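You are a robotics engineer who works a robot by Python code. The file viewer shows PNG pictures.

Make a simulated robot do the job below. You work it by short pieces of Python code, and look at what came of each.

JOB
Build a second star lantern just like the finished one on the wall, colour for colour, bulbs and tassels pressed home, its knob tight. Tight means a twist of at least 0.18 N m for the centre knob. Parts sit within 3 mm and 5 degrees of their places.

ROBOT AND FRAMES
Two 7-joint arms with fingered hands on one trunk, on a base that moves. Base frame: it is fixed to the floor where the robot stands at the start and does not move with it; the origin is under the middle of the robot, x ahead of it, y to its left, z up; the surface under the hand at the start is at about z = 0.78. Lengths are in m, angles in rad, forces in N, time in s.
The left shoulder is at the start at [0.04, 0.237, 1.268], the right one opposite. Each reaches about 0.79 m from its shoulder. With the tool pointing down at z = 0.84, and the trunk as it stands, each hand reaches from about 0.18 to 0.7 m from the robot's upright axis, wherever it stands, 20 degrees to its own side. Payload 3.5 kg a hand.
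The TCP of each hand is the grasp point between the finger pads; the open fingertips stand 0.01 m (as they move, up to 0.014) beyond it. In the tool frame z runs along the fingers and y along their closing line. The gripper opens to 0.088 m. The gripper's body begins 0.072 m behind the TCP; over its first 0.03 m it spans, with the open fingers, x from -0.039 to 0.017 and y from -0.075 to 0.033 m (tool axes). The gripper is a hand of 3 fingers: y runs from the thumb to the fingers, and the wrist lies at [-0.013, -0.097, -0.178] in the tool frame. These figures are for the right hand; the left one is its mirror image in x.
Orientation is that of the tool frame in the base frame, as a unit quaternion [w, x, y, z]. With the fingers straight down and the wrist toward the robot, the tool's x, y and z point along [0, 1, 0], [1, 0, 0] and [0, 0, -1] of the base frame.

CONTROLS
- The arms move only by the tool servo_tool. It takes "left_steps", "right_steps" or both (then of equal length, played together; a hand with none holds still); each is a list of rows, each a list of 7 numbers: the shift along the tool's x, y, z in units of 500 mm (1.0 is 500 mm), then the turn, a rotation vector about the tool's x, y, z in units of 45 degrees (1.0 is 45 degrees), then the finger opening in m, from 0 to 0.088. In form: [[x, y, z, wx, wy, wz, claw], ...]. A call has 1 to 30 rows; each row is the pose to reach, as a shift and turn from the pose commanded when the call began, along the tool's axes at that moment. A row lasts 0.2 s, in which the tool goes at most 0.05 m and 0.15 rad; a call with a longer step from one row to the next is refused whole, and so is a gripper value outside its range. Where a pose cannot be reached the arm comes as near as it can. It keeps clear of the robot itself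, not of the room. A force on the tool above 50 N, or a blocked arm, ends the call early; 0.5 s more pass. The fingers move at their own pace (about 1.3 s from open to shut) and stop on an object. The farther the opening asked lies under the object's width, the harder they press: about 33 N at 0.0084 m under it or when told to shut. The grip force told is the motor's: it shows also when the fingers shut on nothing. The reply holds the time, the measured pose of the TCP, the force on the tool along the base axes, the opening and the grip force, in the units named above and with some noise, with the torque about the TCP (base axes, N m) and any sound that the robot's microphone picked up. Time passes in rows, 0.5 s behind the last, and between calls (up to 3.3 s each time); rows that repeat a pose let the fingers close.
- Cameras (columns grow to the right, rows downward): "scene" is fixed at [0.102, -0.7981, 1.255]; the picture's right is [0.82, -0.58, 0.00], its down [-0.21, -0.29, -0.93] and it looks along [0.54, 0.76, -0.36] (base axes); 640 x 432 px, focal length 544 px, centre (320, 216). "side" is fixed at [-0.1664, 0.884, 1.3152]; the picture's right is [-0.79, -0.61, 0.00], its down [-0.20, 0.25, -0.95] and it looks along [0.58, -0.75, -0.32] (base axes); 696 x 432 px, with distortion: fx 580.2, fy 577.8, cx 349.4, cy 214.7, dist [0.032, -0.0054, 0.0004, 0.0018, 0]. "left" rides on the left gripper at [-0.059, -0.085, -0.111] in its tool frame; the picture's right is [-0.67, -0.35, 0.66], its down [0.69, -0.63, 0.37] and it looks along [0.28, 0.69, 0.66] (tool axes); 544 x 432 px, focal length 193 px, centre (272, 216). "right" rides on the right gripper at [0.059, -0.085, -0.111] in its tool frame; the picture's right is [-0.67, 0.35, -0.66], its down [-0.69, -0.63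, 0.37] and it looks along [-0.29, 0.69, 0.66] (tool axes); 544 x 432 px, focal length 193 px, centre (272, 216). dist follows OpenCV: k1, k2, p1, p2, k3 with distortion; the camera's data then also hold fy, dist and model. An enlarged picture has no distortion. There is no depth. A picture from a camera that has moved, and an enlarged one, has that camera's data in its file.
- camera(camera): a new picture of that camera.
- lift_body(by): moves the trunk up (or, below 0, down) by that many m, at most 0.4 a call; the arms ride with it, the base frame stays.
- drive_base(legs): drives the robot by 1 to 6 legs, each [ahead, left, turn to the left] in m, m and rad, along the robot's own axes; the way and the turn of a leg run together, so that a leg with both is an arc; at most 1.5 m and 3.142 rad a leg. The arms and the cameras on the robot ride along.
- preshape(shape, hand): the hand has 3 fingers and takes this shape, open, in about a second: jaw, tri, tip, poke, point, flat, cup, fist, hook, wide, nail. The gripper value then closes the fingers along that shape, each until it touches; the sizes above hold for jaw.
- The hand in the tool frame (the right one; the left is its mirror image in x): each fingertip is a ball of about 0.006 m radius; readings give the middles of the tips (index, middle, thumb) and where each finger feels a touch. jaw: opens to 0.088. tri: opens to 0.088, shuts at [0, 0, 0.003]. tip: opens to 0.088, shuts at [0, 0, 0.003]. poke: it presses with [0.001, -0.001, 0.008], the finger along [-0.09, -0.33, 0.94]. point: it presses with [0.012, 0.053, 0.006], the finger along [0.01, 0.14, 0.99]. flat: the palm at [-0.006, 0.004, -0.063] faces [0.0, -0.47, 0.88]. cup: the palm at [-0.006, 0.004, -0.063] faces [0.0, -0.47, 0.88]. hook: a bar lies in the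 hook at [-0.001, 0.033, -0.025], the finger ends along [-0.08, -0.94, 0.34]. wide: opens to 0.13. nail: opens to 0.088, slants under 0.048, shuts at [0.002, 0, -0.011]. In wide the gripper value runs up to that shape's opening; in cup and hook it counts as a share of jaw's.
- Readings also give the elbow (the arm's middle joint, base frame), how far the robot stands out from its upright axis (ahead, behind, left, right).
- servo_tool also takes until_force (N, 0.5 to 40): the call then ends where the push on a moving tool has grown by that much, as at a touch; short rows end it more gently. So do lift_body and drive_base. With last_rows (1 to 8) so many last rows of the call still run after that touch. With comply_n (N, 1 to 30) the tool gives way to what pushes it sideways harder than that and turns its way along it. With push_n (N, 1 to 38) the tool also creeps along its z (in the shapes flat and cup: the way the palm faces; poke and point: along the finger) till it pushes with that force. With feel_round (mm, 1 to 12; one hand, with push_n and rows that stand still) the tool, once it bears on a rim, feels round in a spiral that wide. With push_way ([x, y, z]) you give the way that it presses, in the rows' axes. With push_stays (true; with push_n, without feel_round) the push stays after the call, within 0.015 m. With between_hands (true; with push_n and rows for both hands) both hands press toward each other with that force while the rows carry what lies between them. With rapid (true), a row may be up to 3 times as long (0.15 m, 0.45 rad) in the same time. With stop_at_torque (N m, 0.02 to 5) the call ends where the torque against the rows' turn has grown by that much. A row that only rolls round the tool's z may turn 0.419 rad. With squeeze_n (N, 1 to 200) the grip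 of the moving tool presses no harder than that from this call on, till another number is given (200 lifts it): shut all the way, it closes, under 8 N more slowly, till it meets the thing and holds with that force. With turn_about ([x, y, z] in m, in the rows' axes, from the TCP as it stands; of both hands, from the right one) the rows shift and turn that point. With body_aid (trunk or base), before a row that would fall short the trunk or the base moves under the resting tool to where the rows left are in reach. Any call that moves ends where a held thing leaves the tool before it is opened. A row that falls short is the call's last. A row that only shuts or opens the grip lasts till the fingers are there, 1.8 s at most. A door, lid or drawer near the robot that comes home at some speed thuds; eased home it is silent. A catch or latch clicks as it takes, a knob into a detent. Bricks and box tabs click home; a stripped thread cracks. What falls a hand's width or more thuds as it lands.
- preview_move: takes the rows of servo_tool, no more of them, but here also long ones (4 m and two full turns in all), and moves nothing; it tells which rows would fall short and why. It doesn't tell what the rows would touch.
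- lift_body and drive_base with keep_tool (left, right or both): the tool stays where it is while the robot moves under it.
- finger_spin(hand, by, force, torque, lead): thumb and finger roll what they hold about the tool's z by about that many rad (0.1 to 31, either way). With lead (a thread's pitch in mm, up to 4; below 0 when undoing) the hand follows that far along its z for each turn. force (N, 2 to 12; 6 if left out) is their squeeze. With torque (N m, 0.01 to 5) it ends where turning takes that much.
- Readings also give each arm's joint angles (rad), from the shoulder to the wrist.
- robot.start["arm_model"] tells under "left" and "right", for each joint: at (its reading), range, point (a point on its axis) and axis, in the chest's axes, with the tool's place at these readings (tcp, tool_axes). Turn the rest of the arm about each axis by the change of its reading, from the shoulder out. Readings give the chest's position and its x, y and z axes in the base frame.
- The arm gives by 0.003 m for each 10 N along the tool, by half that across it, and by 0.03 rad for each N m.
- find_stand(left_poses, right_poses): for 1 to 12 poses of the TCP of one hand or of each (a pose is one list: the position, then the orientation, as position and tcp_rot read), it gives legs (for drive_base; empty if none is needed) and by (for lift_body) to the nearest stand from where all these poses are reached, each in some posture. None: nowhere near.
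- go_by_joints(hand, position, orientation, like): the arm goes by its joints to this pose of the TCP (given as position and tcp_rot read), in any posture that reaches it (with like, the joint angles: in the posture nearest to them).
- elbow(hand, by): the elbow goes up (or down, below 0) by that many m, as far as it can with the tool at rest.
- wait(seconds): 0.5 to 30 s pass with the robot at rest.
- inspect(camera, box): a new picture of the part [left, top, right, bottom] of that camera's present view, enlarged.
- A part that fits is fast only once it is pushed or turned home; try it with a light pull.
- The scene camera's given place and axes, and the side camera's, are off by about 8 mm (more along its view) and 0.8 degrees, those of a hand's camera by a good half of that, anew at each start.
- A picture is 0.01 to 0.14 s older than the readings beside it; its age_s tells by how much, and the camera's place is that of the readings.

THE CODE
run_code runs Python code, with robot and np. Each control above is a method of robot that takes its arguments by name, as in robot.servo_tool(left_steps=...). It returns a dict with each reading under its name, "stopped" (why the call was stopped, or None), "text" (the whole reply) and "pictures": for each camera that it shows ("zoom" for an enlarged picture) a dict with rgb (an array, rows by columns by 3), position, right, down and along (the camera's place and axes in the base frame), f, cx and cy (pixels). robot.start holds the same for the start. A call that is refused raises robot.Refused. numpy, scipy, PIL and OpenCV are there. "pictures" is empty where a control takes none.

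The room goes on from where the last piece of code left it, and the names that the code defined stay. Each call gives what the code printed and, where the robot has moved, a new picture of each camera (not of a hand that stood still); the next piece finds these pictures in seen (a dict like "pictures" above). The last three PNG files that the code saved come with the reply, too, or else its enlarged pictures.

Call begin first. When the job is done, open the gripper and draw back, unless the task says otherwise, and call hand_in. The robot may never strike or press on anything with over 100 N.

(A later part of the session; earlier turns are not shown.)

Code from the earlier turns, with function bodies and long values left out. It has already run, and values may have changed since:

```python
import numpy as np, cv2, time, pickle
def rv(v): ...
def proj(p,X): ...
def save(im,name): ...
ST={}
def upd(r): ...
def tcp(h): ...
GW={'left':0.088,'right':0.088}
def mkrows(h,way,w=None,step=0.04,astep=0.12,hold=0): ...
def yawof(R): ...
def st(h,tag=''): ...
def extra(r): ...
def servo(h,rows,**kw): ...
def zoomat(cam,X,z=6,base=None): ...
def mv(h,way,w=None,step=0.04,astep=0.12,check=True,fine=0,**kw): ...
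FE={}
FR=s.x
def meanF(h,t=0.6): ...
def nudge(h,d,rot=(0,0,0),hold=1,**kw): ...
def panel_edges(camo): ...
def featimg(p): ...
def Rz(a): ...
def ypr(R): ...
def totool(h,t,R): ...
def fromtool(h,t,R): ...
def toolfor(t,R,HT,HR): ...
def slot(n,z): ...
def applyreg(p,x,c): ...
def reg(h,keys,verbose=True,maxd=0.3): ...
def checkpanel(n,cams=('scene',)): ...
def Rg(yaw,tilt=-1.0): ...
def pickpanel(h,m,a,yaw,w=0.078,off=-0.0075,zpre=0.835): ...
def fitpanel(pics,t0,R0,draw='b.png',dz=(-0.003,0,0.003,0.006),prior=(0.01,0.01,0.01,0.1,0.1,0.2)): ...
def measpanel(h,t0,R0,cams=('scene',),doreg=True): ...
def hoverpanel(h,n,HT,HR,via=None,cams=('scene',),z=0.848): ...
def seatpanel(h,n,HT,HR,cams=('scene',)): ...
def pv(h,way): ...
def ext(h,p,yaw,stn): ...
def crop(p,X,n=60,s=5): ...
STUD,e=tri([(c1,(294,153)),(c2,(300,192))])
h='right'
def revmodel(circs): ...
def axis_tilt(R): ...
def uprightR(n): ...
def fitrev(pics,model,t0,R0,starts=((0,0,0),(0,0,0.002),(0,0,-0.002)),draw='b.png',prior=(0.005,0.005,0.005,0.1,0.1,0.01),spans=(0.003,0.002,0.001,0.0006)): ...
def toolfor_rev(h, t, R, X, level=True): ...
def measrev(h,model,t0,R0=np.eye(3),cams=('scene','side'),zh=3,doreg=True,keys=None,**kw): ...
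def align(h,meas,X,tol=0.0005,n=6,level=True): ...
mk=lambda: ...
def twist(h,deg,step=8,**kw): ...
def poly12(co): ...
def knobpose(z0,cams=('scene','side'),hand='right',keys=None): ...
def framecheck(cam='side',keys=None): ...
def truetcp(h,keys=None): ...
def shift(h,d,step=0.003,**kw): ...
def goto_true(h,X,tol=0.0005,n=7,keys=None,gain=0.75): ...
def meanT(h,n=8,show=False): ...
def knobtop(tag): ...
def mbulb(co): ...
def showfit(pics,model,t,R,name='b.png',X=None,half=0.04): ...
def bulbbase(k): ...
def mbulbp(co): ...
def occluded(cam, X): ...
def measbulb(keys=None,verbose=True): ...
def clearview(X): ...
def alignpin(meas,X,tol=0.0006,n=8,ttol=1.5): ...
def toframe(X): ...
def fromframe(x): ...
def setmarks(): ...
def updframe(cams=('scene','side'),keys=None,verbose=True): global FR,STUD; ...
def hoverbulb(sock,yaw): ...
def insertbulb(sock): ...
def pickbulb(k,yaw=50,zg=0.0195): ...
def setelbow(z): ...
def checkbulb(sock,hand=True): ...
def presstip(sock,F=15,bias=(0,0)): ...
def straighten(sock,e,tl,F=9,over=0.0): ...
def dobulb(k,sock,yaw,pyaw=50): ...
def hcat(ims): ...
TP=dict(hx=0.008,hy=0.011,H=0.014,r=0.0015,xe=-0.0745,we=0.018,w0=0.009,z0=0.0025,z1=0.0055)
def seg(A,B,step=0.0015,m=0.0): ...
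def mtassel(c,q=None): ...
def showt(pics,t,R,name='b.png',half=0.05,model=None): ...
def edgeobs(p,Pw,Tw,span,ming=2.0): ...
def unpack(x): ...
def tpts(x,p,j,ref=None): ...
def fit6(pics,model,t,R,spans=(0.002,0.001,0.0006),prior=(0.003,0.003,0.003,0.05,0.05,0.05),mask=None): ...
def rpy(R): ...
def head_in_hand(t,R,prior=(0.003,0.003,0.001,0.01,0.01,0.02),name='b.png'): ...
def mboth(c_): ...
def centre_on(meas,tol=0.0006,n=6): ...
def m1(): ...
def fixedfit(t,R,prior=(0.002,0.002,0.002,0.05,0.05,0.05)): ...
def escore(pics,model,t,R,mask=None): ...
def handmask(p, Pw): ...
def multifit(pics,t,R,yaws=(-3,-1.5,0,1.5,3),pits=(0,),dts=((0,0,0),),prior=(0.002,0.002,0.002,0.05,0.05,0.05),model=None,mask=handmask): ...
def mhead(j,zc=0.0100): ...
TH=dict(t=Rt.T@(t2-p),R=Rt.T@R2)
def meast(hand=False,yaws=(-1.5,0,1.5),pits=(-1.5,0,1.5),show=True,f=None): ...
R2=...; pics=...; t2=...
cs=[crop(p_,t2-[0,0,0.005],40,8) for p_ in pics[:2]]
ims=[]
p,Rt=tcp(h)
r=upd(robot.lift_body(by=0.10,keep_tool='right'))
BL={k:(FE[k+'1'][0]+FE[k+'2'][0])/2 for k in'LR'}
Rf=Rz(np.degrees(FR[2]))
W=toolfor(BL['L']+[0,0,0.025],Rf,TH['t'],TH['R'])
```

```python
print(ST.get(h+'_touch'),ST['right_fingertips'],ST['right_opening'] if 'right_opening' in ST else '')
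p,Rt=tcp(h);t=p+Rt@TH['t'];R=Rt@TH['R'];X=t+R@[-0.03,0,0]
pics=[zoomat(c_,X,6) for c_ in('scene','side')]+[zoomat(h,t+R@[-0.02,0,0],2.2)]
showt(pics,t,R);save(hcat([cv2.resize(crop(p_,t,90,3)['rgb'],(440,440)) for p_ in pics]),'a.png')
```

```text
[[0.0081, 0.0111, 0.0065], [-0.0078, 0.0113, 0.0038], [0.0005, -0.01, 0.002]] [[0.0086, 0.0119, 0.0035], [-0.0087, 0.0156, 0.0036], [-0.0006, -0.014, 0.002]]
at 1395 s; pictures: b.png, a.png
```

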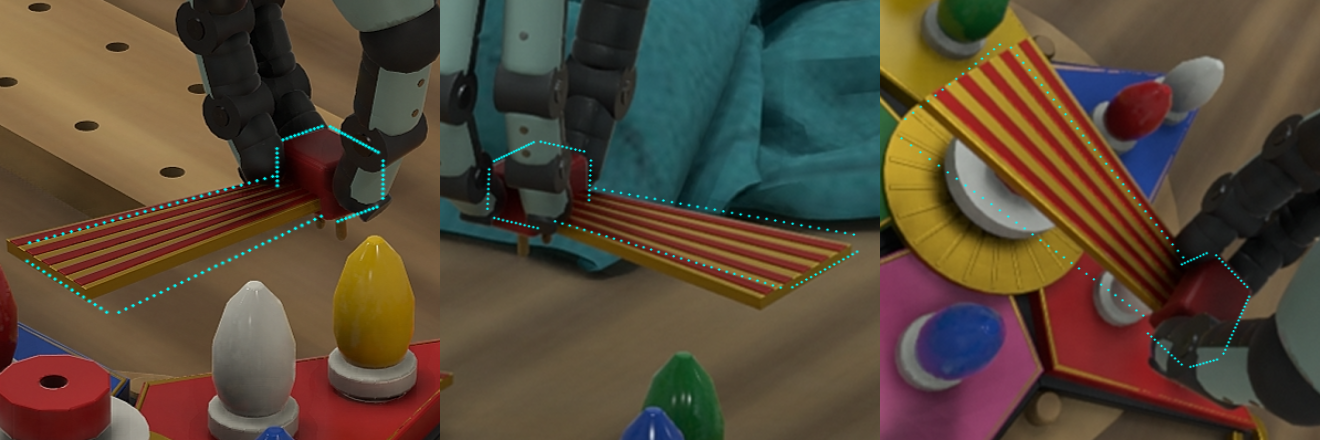

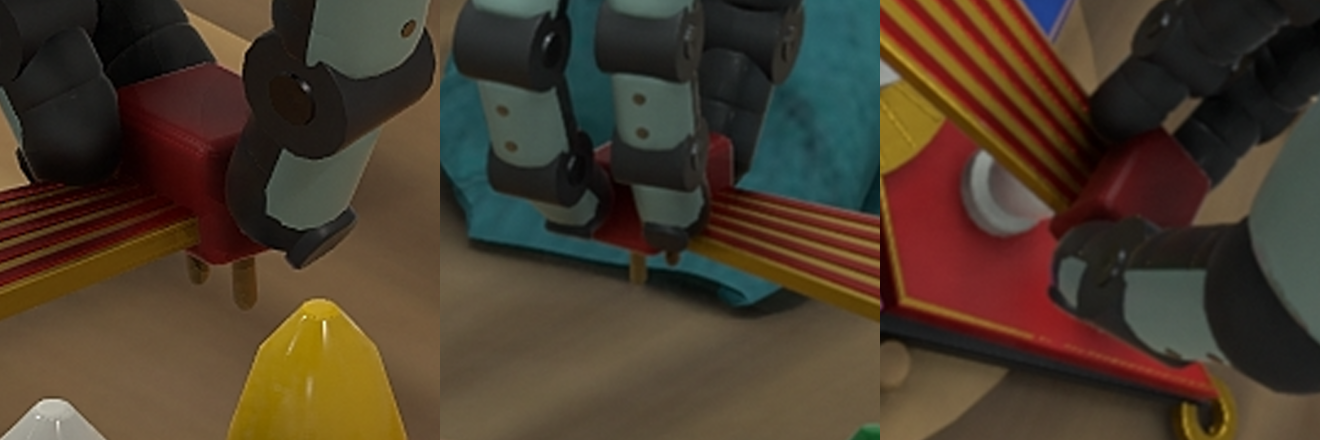

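```python
def refit(pics,t,R,rolls=(0,),yaws=(0,),pits=(0,),dts=((0,0,0),)):
    best=None
    for ro in rolls:
        r_=multifit(pics,t,R@rv([np.radians(ro),0,0]),yaws=yaws,pits=pits,dts=dts,prior=(0.003,0.003,0.003,0.1,0.1,0.1))
        if best is None or r_[3]>best[3]: best=r_
    return best
t2,R2,ns,s=refit(pics,t,R,rolls=(-14,-10,-6,-2),yaws=(-9,-7.5,-6,-4.5),pits=(-3,-1,1),dts=(np.array([0,0.001,0]),np.array([0.001,0.0,0])))
print(t2,rpy(R2),ns,s,np.round(Rt.T@(t2-p)*1000,1));showt(pics,t2,R2)
TH['t']=Rt.T@(t2-p);TH['R']=Rt.T@R2
upd(robot.wait(seconds=1));st(h);print(ST.get(h+'_touch'),ST['right_fingertips'])
t2,R2,pics=meast(hand=True,show=False);showt(pics,t2,R2,'c.png')
```

```text
[ 0.5529 -0.1801  0.887 ] [-5.42 -1.59 -1.89] [95, 97, 93] 249 [-1.6  0.1 13.4]
 right [ 0.5516 -0.1807  0.9005] yaw 93.9 tilt 2.0 w 0.0149 g 7.9 F [0.2, 0.2, 0.5] elb [0.3377, -0.4307, 1.18] q [ 0.49  1.53 -0.74  1.66  2.45 -1.03 -1.01] 
[[0.0071, 0.0114, 0.0057], [-0.0087, 0.0109, 0.0039], [0.0002, -0.0103, 0.002]] [[0.0086, 0.0119, 0.0035], [-0.0087, 0.0156, 0.0036], [-0.0006, -0.014, 0.002]]
tassel [ 0.5529 -0.1802  0.8878] [-5.7  -1.73 -1.82] [93, 100, 93] 242 in hand [-0.9  0.4 12.7]
at 1396 s; pictures: scene, side, b.png, c.png
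```

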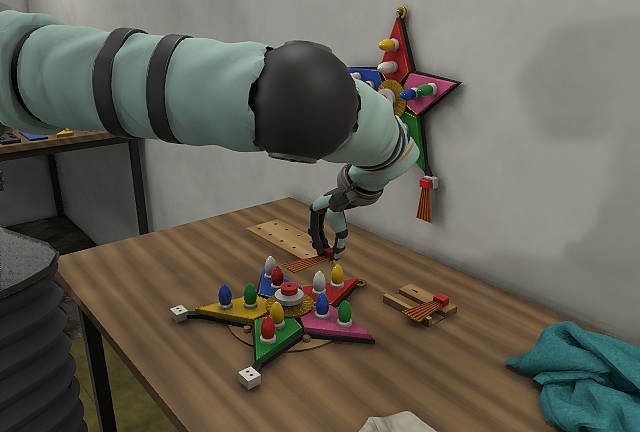

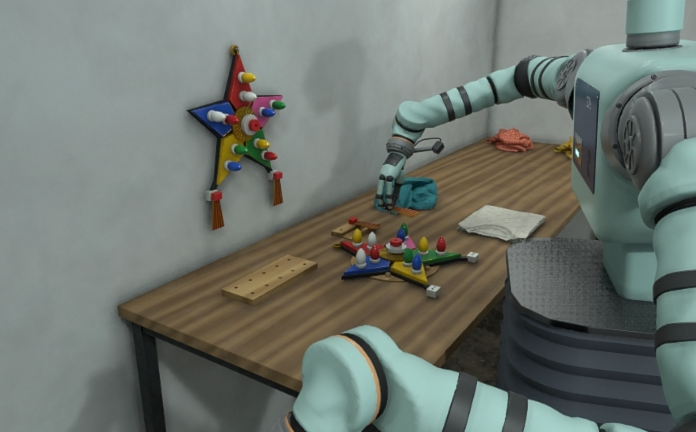

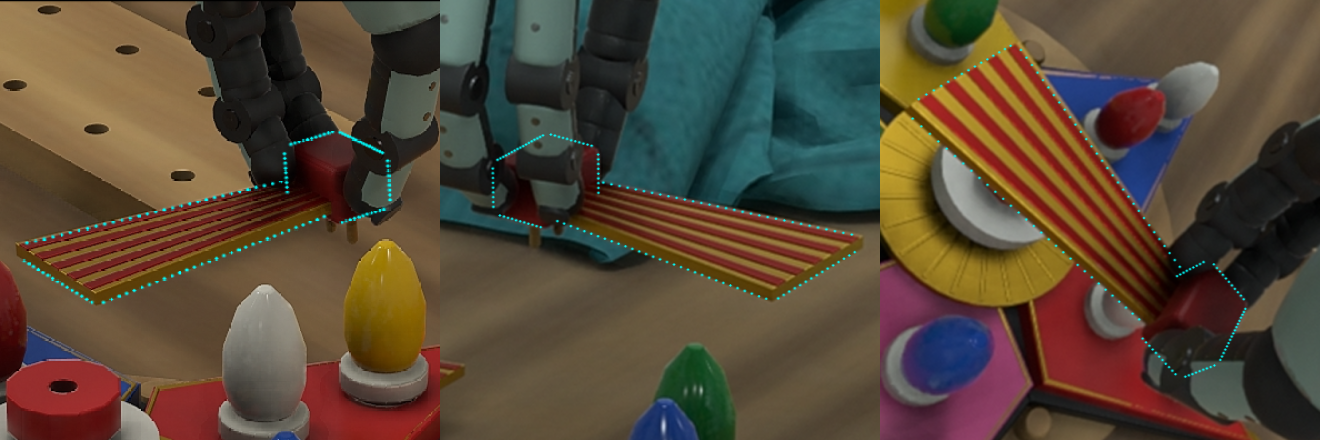

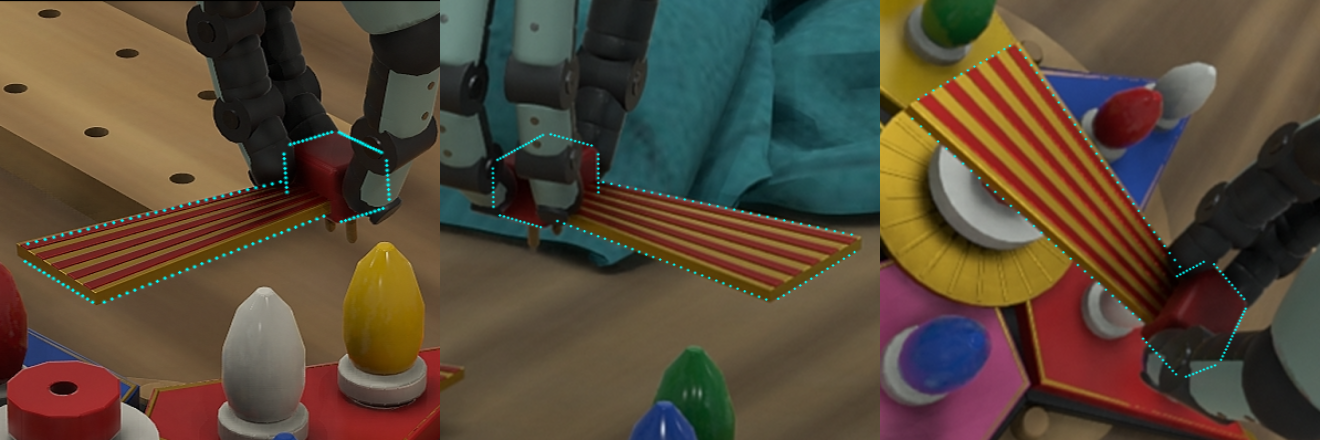

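```python
W=toolfor(BL['L']+[0,0,0.025],Rf,TH['t'],TH['R']);print(W[0],yawof(W[1]))
mv(h,[(np.r_[W[0][:2],0.885],W[1])],step=0.018,astep=0.03);st(h);print(ST.get(h+'_touch'),ST['right_fingertips'])
if not ST['stopped']:
    mv(h,W,step=0.01);upd(robot.wait(seconds=0.5));st(h);print(ST.get(h+'_touch'),ST['right_fingertips'])
    t2,R2,pics=meast(hand=True);print('err',np.round((t2-BL['L'])*1000,2))
    save(hcat([cv2.resize(crop(p_,t2-[0,0,0.012],110,3)['rgb'],(440,440)) for p_ in pics]),'a.png')
```

```text
[ 0.3527 -0.048   0.8354] 100.61101688298349
 right [ 0.353  -0.0479  0.8844] yaw 100.4 tilt 5.7 w 0.0159 g 8.5 F [0.9, -0.2, 0.8] elb [0.3384, -0.4264, 1.1516] q [ 0.45  1.45 -0.89  2.36  1.55 -0.65 -0.27] 
[[0.0073, 0.0102, 0.0057], [-0.0083, 0.0114, 0.0027], [-0.0003, -0.0101, 0.0026]] [[0.0077, 0.0113, 0.0036], [-0.0087, 0.0156, 0.0036], [-0.0006, -0.014, 0.002]]
 right [ 0.3518 -0.0475  0.8356] yaw 100.4 tilt 6.1 w 0.0157 g 8.1 F [-0.2, -0.6, -0.3] elb [0.3334, -0.4172, 1.118] q [ 0.39  1.35 -0.95  2.24  1.5  -0.6  -0.38] 
[[0.0068, 0.0115, 0.0057], [-0.0083, 0.0104, 0.0038], [-0.0008, -0.0101, 0.0015]] [[0.0073, 0.0107, 0.0028], [-0.0076, 0.015, 0.0028], [-0.0014, -0.0141, 0.0021]]
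tassel [ 0.354  -0.0456  0.8232] [ 1.69 -1.72  5.  ] [89, 87, 83] 209 in hand [-2.4  0.1 12.5]
err [ 0.64  0.46 25.36]
at 1401 s; pictures: scene, right, side, b.png, a.png
```

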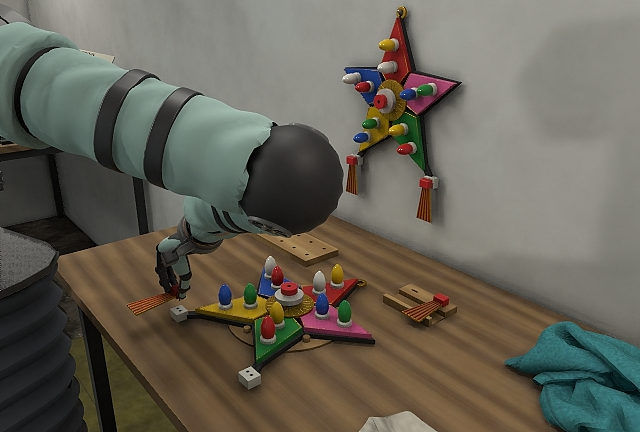

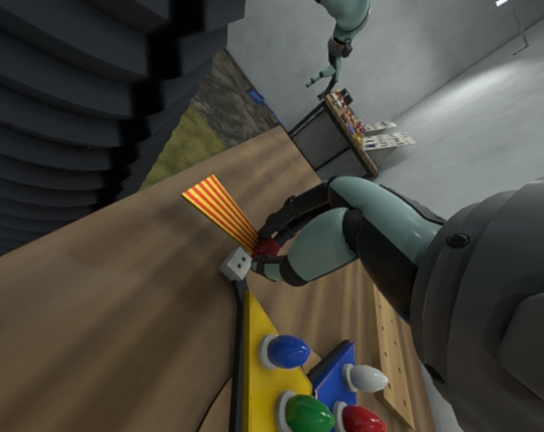

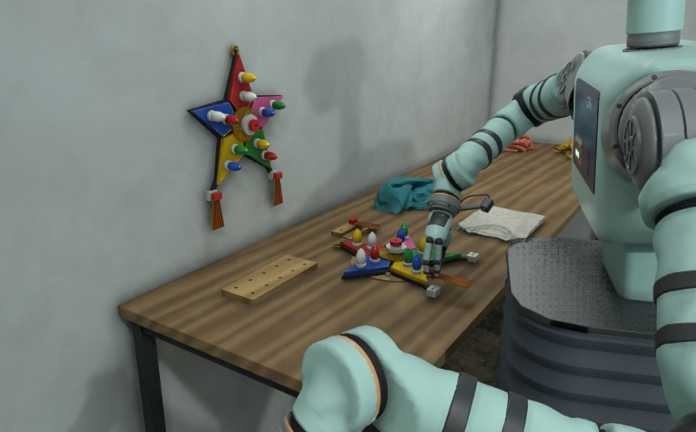

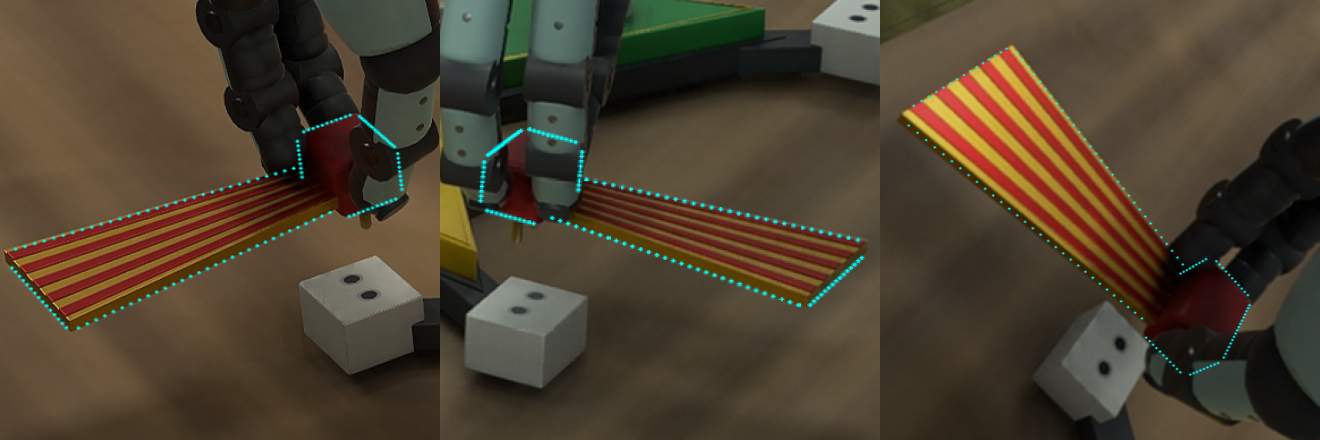

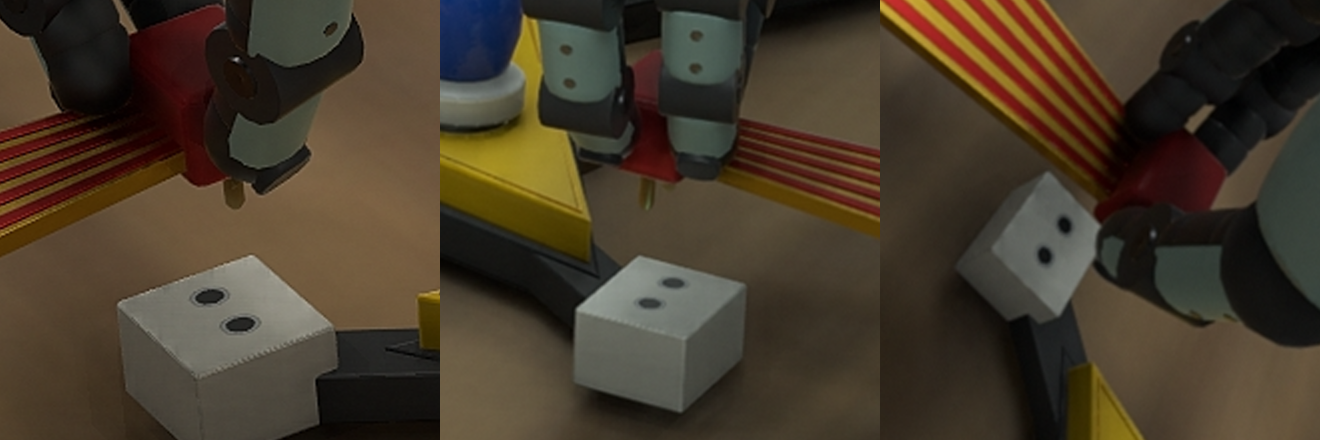

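```python
PL=0.0084;PRD=0.0013
def mtasselp(c_):
    P,T,K=mtassel(c_);PP=[P];TT=[T];q=TP
    for sy in(-1,1):
        o=np.array([0.0001,sy*0.0045,-PL+PRD]);d=c_-o;d/=np.linalg.norm(d);n=np.cross([0,0,1],d);n/=np.linalg.norm(n);dn=np.cross(n,d);dn*=-np.sign(dn[2])
        p_=[];t_=[]
        for s in(-1,1):
            for z in np.arange(0,0.0065,0.0007): p_.append(o+s*PRD*n+[0,0,z]);t_.append([0,0,1.])
        for an in np.radians(np.arange(-60,61,30)):
            p_.append(o+PRD*(np.cos(an)*dn+np.sin(an)*n));t_.append(-np.sin(an)*dn+np.cos(an)*n)
        p_=np.array(p_);t_=np.array(t_);dd=c_-p_;keep=np.ones(len(p_),bool)
        for z in(0,0.002):
            I=p_+dd*((z-p_[:,2])/dd[:,2])[:,None];keep&=~((np.abs(I[:,0])<q['hx']+0.0008)&(np.abs(I[:,1])<q['hy']+0.0008))
        for z in(q['z0'],q['z1']):
            I=p_+dd*((z-p_[:,2])/dd[:,2])[:,None];keep&=~((I[:,0]<0)&(I[:,0]>q['xe'])&(np.abs(I[:,1])<q['w0']+0.001+(-I[:,0]-q['hx'])*0.128))
        PP.append(p_[keep]);TT.append(t_[keep])
    P=np.vstack(PP);return P,np.vstack(TT),np.zeros(len(P),int)
def meast(hand=False,yaws=(-1.5,0,1.5),pits=(-1.5,0,1.5),show=True,f=None,model=mtasselp,blk=None):
    p,Rt=tcp(h);t=p+Rt@TH['t'];R=Rt@TH['R'];X=t+R@[-0.03,0,0]
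    pics=[zoomat(c_,X,6) for c_ in('scene','side') if not occluded(c_,X)]
    if hand: c=zoomat(h,t+R@[-0.02,0,0],2.2);pics.append(f(c) if f else c)
    t2,R2,ns,s=multifit(pics,t,R,yaws=yaws,pits=pits,model=model)
    TH['t']=Rt.T@(t2-p);TH['R']=Rt.T@R2;print('tassel',np.round(t2,4),rpy(R2),ns,s,'in hand',np.round(TH['t']*1000,1))
    if show: showt(pics,t2,R2,model=model)
    return t2,R2,pics
def pinview(pics,t,R,k,name='a.png'):
    ims=[]
    for p_ in pics:
        q_=crop(p_,BL[k]+[0,0,0.003],int(0.016*p_['f']/((t-p_['position'])@p_['along'])),6);im=np.clip(q_['rgb']*1.35,0,255).astype(np.uint8)
        for sy,kk in((1,'1'),(-1,'2')):
            X=t+R@[0.0001,sy*0.0045,-PL+PRD];u,v=proj(q_,X)[0];cv2.circle(im,(int(u),int(v)),int(PRD*q_['f']/((X-q_['position'])@q_['along'])),(0,255,255),1)
            u,v=proj(q_,np.r_[X[:2],BL[k][2]])[0];cv2.drawMarker(im,(int(u),int(v)),(0,255,0),cv2.MARKER_CROSS,14,1)
        ims.append(cv2.resize(im,(560,560)))
    save(hcat(ims),name)
def aligntas(k,zt=0.002,n=8,tol=0.0005):
    Rf=Rz(np.degrees(FR[2]));X=BL[k]+[0,0,zt]
    for i in range(n+1):
        t,R,pics=meast();tip=t+R@[0.0001,0,-PL];e=tip-X;an=np.degrees(cv2.Rodrigues(R@Rf.T)[0].ravel());print('   e',np.round(e*1000,2),'ang',np.round(an,2))
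        if (np.linalg.norm(e[:2])<tol and abs(e[2])<0.0012 and np.abs(an).max()<1.6) or i==n: break
        if np.abs(an).max()>1.2:
            W=toolfor(X+[0,0,PL+(0.002 if e[2]>0.004 else 0)],Rf,TH['t'],TH['R']);servo(h,mkrows(h,[W],step=0.003,astep=0.02,hold=1))
        else:
            gz=0.9 if abs(e[2])>0.002 else 0.5;gx=0.9 if np.linalg.norm(e[:2])>0.0025 else 0.6
            shift(h,-e*np.array([gx,gx,gz]))
        upd(robot.wait(seconds=0.5))
    pinview(pics,t,R,k);return np.linalg.norm(e[:2])<tol*1.5
print(aligntas('L'));st(h)
```

```text
tassel [ 0.3541 -0.0455  0.8233] [ 1.63 -1.9   5.18] [100, 107] 196 in hand [-2.5  0.2 12.4]
   e [ 1.11  0.87 15.08] ang [ 1.79 -1.75  0.35]
tassel [ 0.3529 -0.0462  0.8103] [ 0.13 -0.53  4.44] [100, 105] 189 in hand [-2.3  1.  11.8]
   e [-0.29 -0.06  2.08] ang [ 0.17 -0.52 -0.42]
tassel [ 0.3533 -0.0458  0.8081] [ 0.12 -0.57  4.41] [99, 107] 193 in hand [-1.8  0.6 11.2]
   e [ 0.14  0.3  -0.09] ang [ 0.17 -0.56 -0.46]
True
 right [ 0.3521 -0.0476  0.8193] yaw 100.3 tilt 4.7 w 0.0163 g 8.5 F [-0.6, -0.6, -0.4] elb [0.3398, -0.4134, 1.108] q [ 0.41  1.31 -0.98  2.2   1.51 -0.64 -0.38]
at 1404 s; pictures: scene, right, side, b.png, a.png
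```

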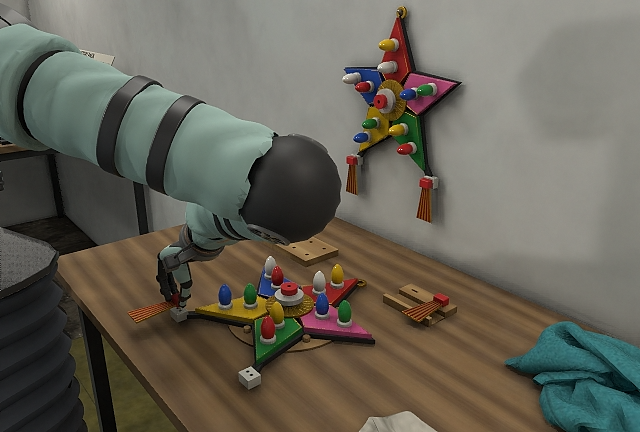

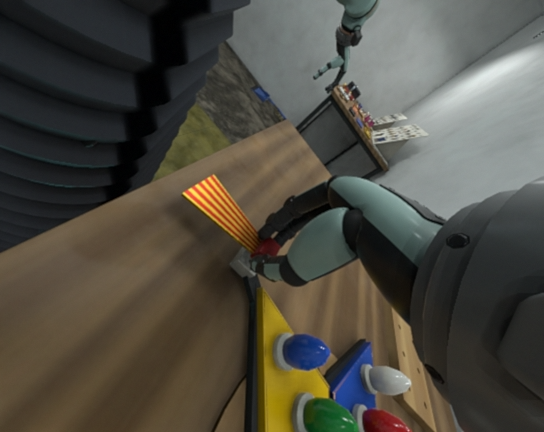

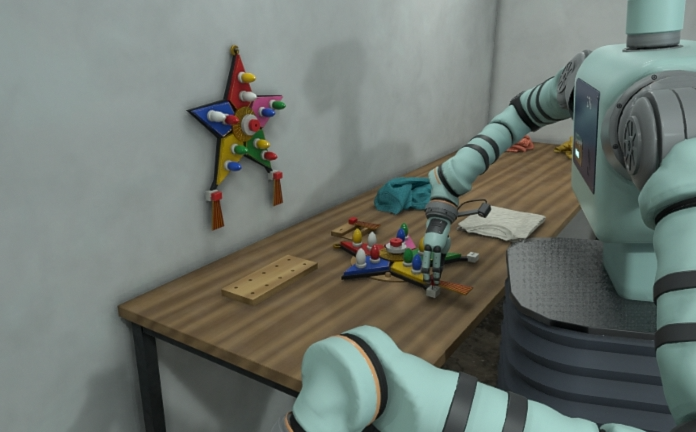

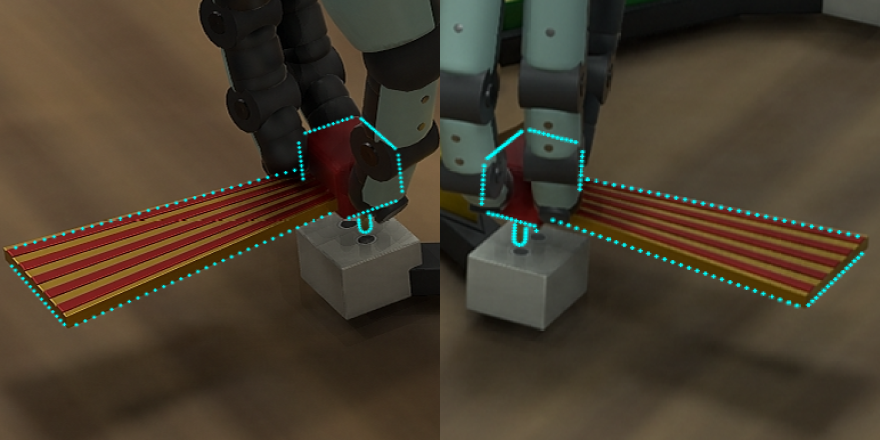

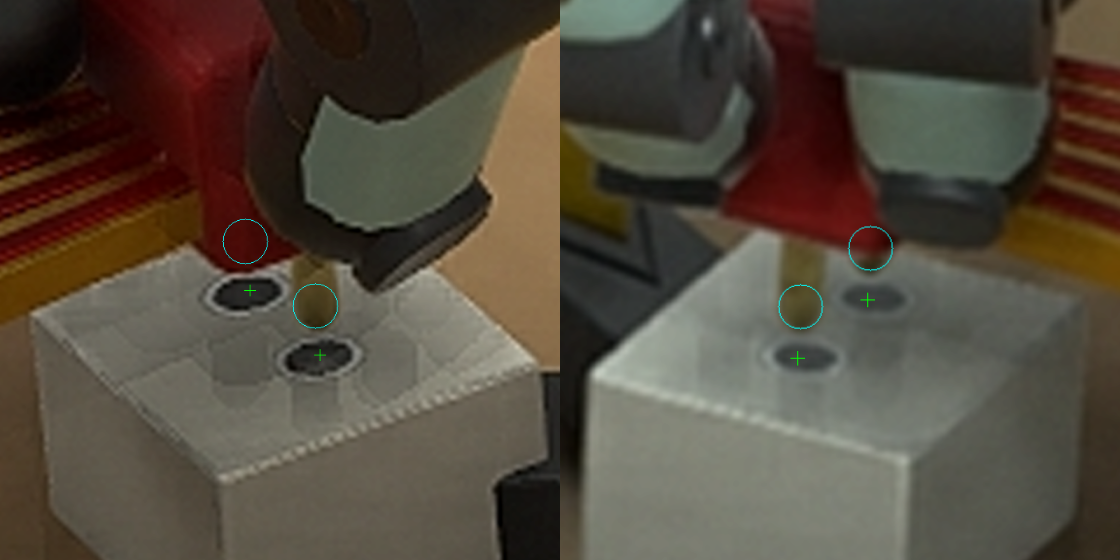

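```python
F0=meanF(h)
shift(h,[0,0,-0.0095],step=0.0007,until_force=2.5);upd(robot.wait(seconds=0.5));st(h);print(meanF(h)-F0,ST.get(h+'_touch'))
t,R,pics=meast();print('head bottom over block',np.round((t-BL['L'])*1000,2));pinview(pics,t,R,'L')
updframe(keys=['R1','R2','ktop'],verbose=True) if False else None
save(zoomat('side',np.r_[STUD[:2],0.80],3.5)['rgb'],'c.png')
```

```text
> stopped in row 9 (right hand): the force on the tool changed by as much as was asked; the commanded pose now lies on the row's line, as far along as the tool got
 right [ 0.3516 -0.0471  0.8175] yaw 100.3 tilt 4.7 w 0.0155 g 8.4 F [-0.9, -0.9, 1.1] elb [0.3375, -0.4098, 1.1034] q [ 0.41  1.3  -0.98  2.18  1.51 -0.64 -0.38] 
[-1.57 -0.13  0.69] [[0.0064, 0.0098, 0.0046], [-0.0059, 0.0099, 0.004], [0.0009, -0.011, 0.0024]]
tassel [ 0.3529 -0.0456  0.8045] [ 0.8  -1.38  4.47] [101, 108] 185 in hand [-1.9  0.3 13. ]
head bottom over block [-0.43  0.54  6.73]
at 1408 s; pictures: scene, right, side, b.png, a.png, c.png
```

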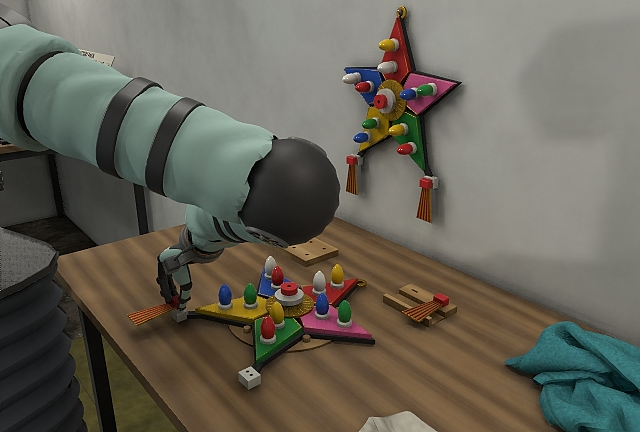

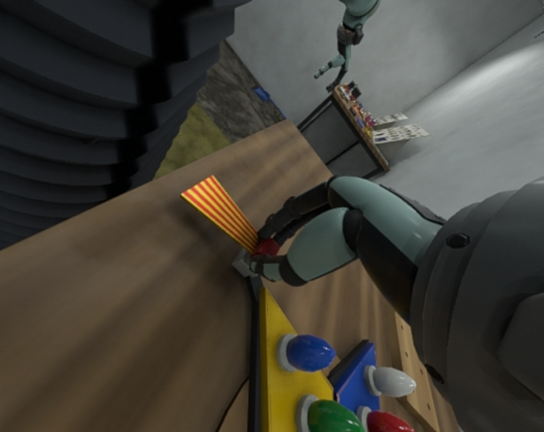

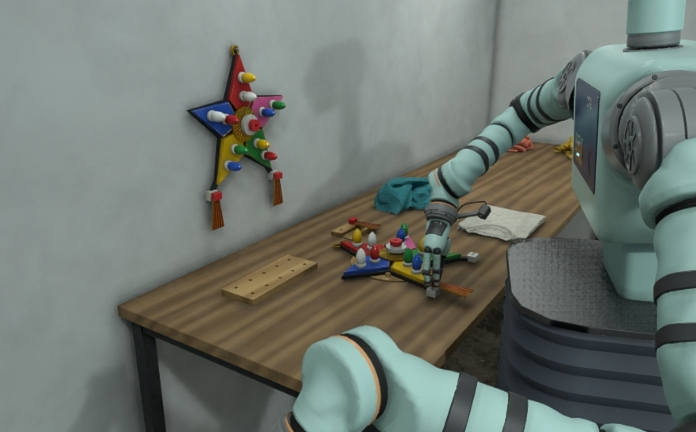

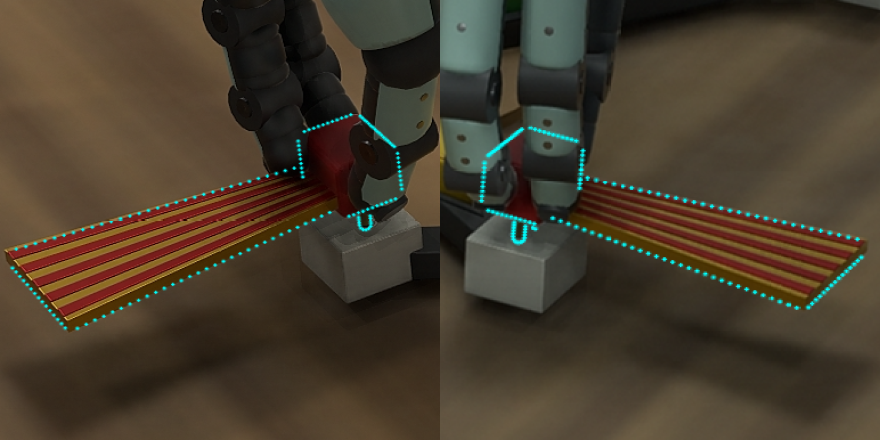

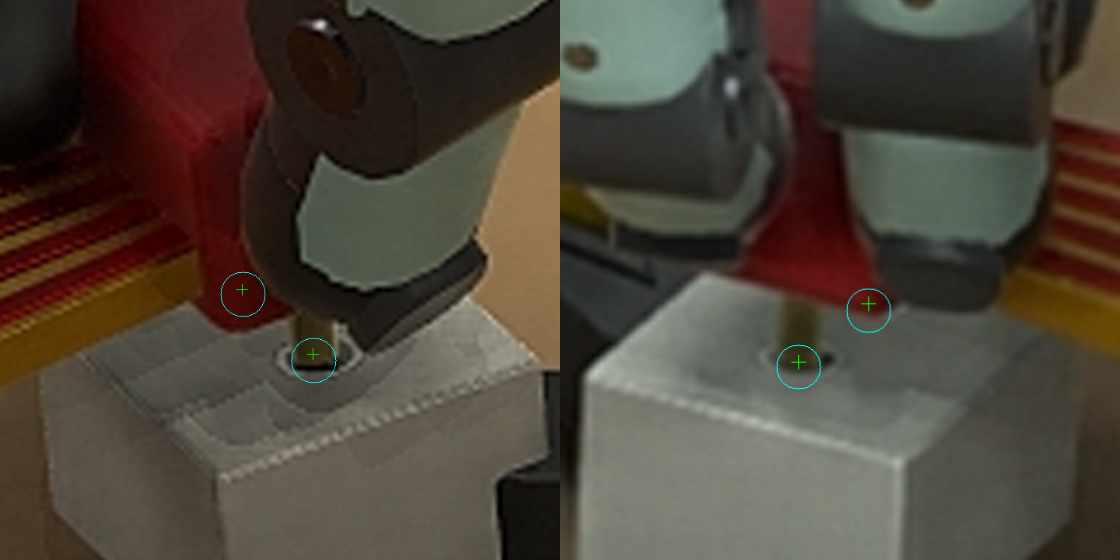

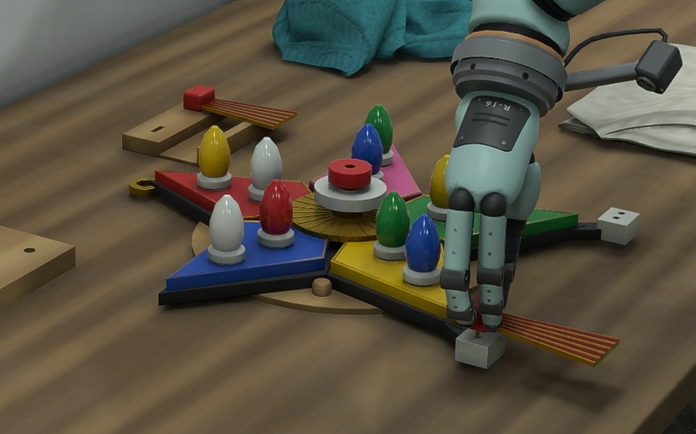

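```python
servo(h,[[0,0,0,0,0,0,GW[h]]]*8,push_n=4);st(h,'push');print(meanF(h)-F0,ST.get(h+'_touch'))
t,R,pics=meast();print('head bottom over block',np.round((t-BL['L'])*1000,2));pinview(pics,t,R,'L')
save(zoomat('side',np.r_[STUD[:2],0.80],3.5)['rgb'],'c.png')
```

```text
push right [ 0.3509 -0.047   0.8154] yaw 100.3 tilt 4.8 w 0.016 g 11.9 F [-1.2, 1.2, 3.9] elb [0.3359, -0.4144, 1.1027] q [ 0.41  1.3  -0.98  2.18  1.51 -0.64 -0.39] 
[-0.55  0.05  3.05] [[0.0083, 0.011, 0.0064], [-0.007, 0.0105, 0.0036], [0.0003, -0.0111, 0.0024]]
tassel [ 0.3529 -0.0457  0.804 ] [ 0.57 -2.13  4.7 ] [94, 102] 180 in hand [-2.5  0.1 11.3]
head bottom over block [-0.52  0.44  6.2 ]
at 1410 s; pictures: scene, side, b.png, a.png, c.png
```

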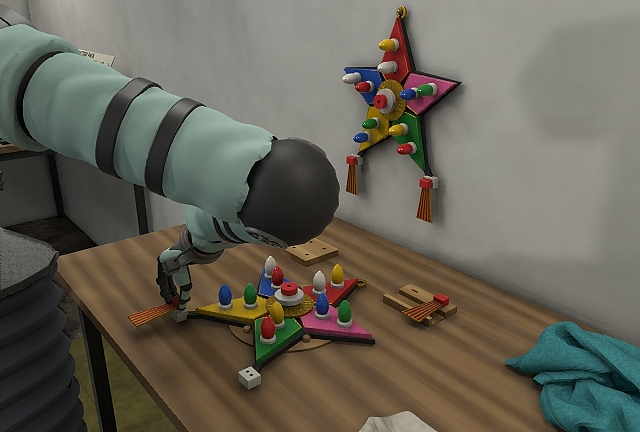

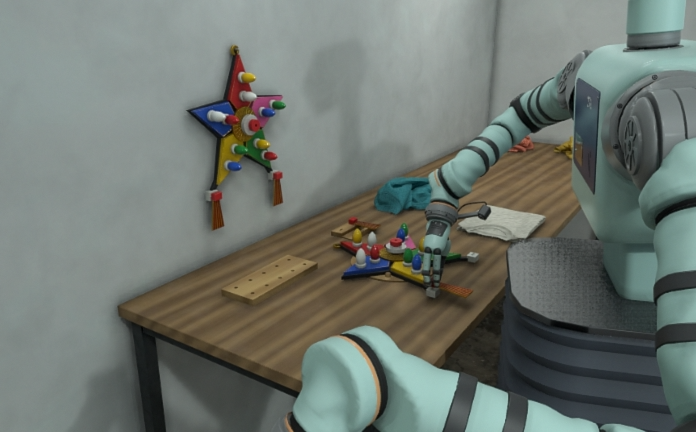

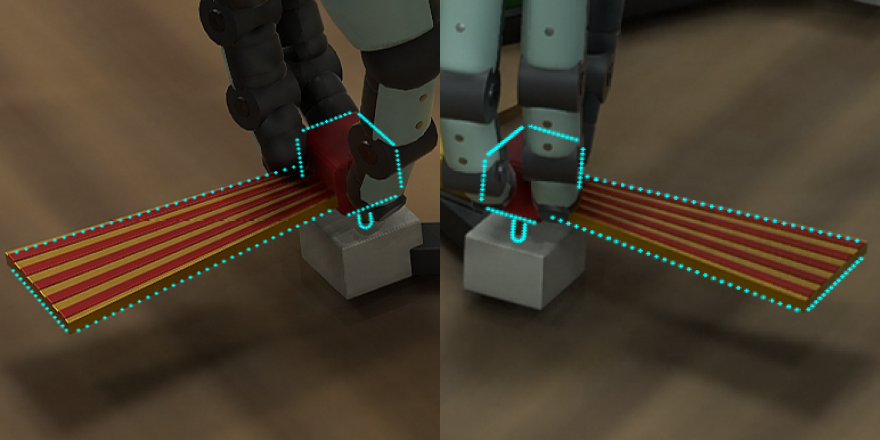

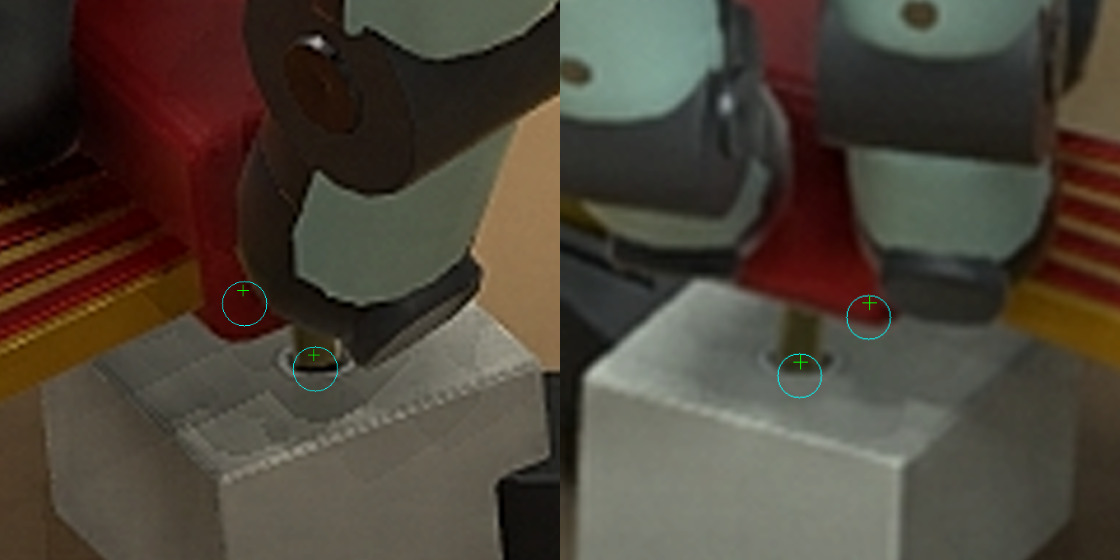

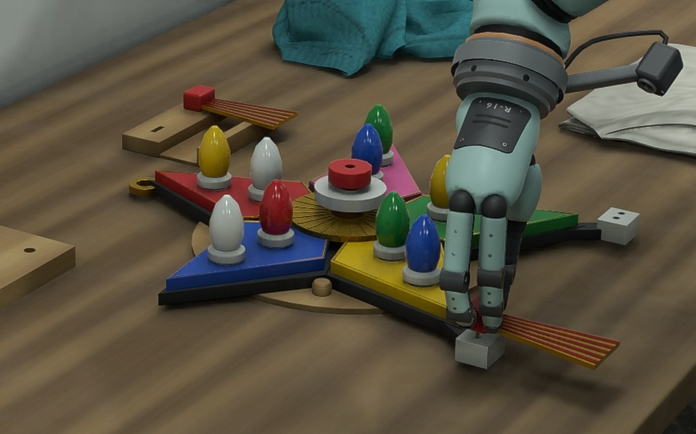

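```python
servo(h,[[0,0,0,0,0,0,GW[h]]]*8,push_n=7.5);st(h,'push');print(meanF(h)-F0,ST.get(h+'_touch'))
t,R,pics=meast();print('head bottom over block',np.round((t-BL['L'])*1000,2));pinview(pics,t,R,'L')
save(zoomat('side',np.r_[STUD[:2],0.80],3.5)['rgb'],'c.png')
```

```text
push right [ 0.3513 -0.0462  0.8152] yaw 100.3 tilt 4.8 w 0.0161 g 12.0 F [-0.6, -0.3, 6.6] elb [0.3359, -0.4098, 1.0995] q [ 0.41  1.29 -0.98  2.18  1.51 -0.63 -0.39] 
[-0.84 -0.09  6.18] [[0.0079, 0.0111, 0.0059], [-0.0065, 0.0117, 0.0025], [-0.0003, -0.01, 0.0025]]
tassel [ 0.3531 -0.0453  0.8023] [ 0.2  -3.07  4.61] [94, 101] 180 in hand [-2.1 -0.4 12.9]
head bottom over block [-0.27  0.82  4.46]
at 1413 s; pictures: scene, side, b.png, a.png, c.png
```

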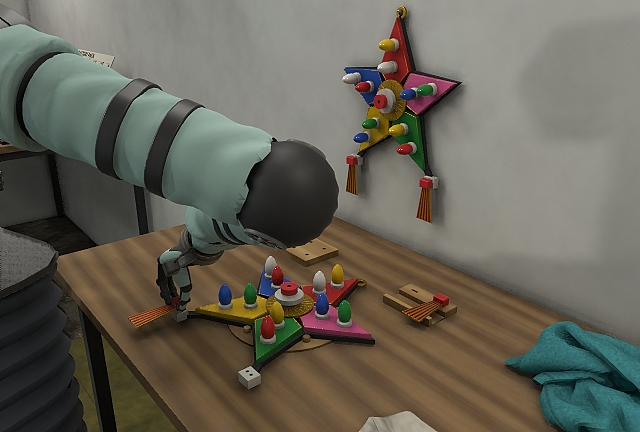

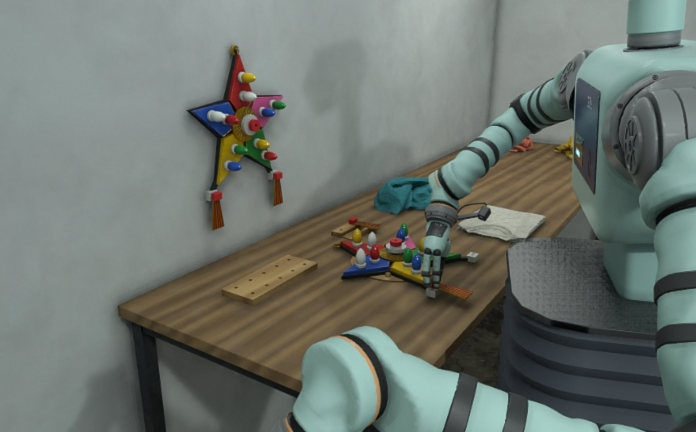

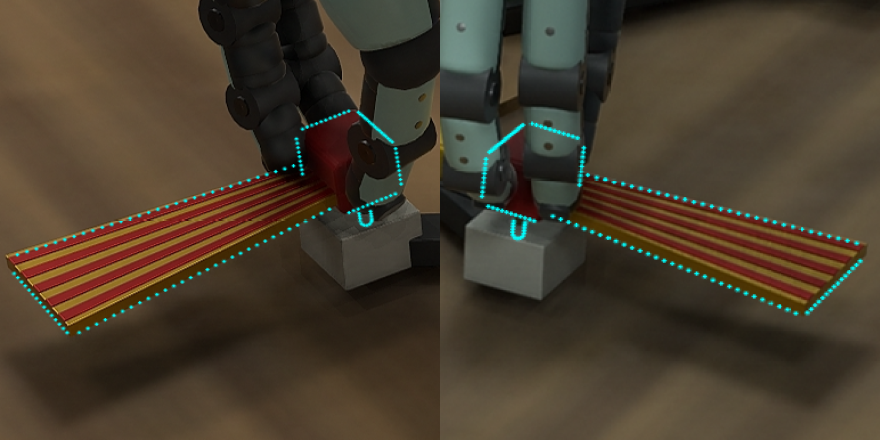

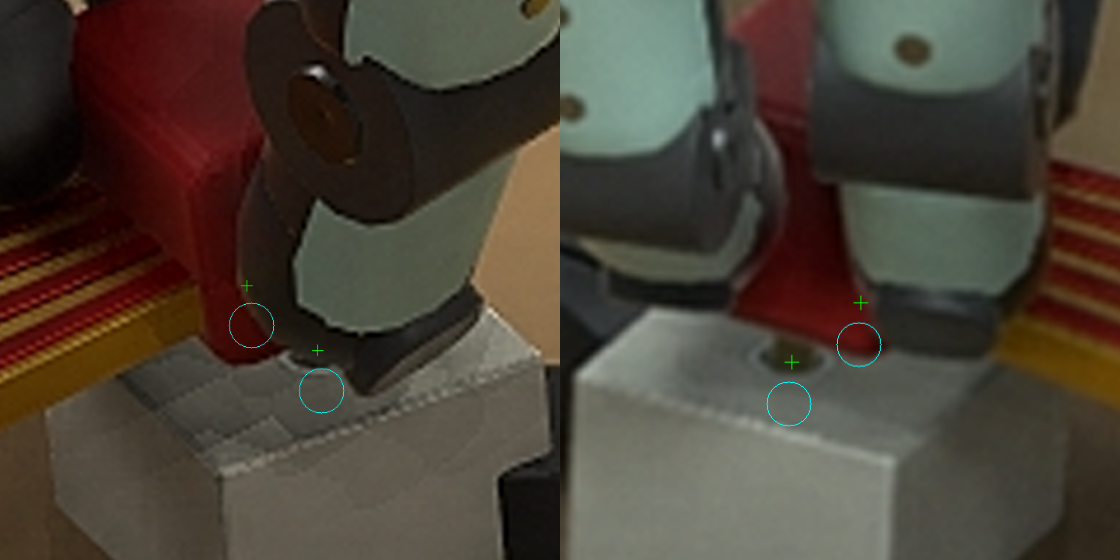

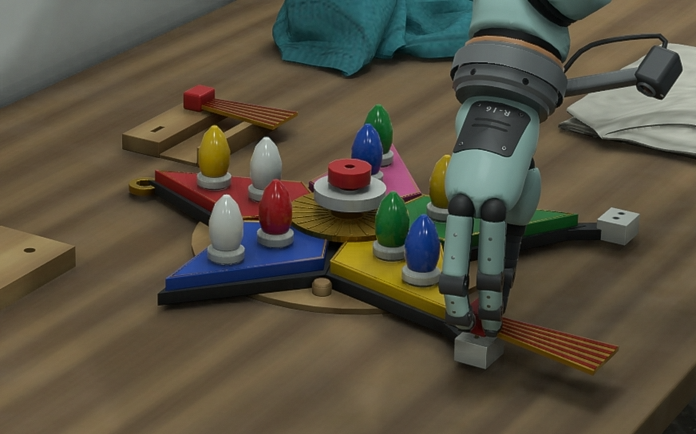

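```python
p,Rt=tcp(h);piv=t-[0,0,0.004];dR=rv(Rf@np.array([0,np.radians(2.5),0]))
v=Rt.T@(Rf@np.array([0,np.radians(2.5),0]))/np.radians(45)
servo(h,[[0,0,0,*map(float,v*(i+1)/4),GW[h]] for i in range(4)],turn_about=[float(z) for z in Rt.T@(piv-p)]);upd(robot.wait(seconds=0.5));st(h,'levelled')
t,R,pics=meast()
servo(h,[[0,0,0,0,0,0,GW[h]]]*10,push_n=13);st(h,'push');print(meanF(h)-F0,ST.get(h+'_touch'))
t,R,pics=meast();print('head bottom over block',np.round((t-BL['L'])*1000,2));pinview(pics,t,R,'L')
save(zoomat('side',np.r_[STUD[:2],0.80],3.5)['rgb'],'c.png')
```

```text
levelled right [ 0.3518 -0.0461  0.8148] yaw 100.0 tilt 5.9 w 0.0161 g 12.0 F [0.2, -0.5, 6.8] elb [0.3392, -0.4073, 1.1028] q [ 0.43  1.28 -0.99  2.15  1.6  -0.65 -0.43] 
tassel [ 0.3533 -0.0452  0.802 ] [ 0.09 -1.83  4.58] [96, 102] 184 in hand [-2.5 -0.4 12.7]
   > heard: snap
push right [ 0.3512 -0.0449  0.8054] yaw 100.0 tilt 5.9 w 0.0161 g 11.9 F [0.7, -1.2, 12.0] elb [0.3384, -0.4079, 1.0962] q [ 0.42  1.26 -1.    2.13  1.59 -0.65 -0.44] 
[ 0.18 -1.29 11.36] [[0.008, 0.0117, 0.0056], [-0.0072, 0.0107, 0.002], [0.0003, -0.0114, 0.0014]]
tassel [ 0.353  -0.0444  0.7944] [-1.15 -2.44  4.43] [89, 90] 171 in hand [-2.6 -0.7 10.9]
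head bottom over block [-0.38  1.67 -3.45]
at 1417 s; pictures: scene, right, side, b.png, a.png, c.png
```

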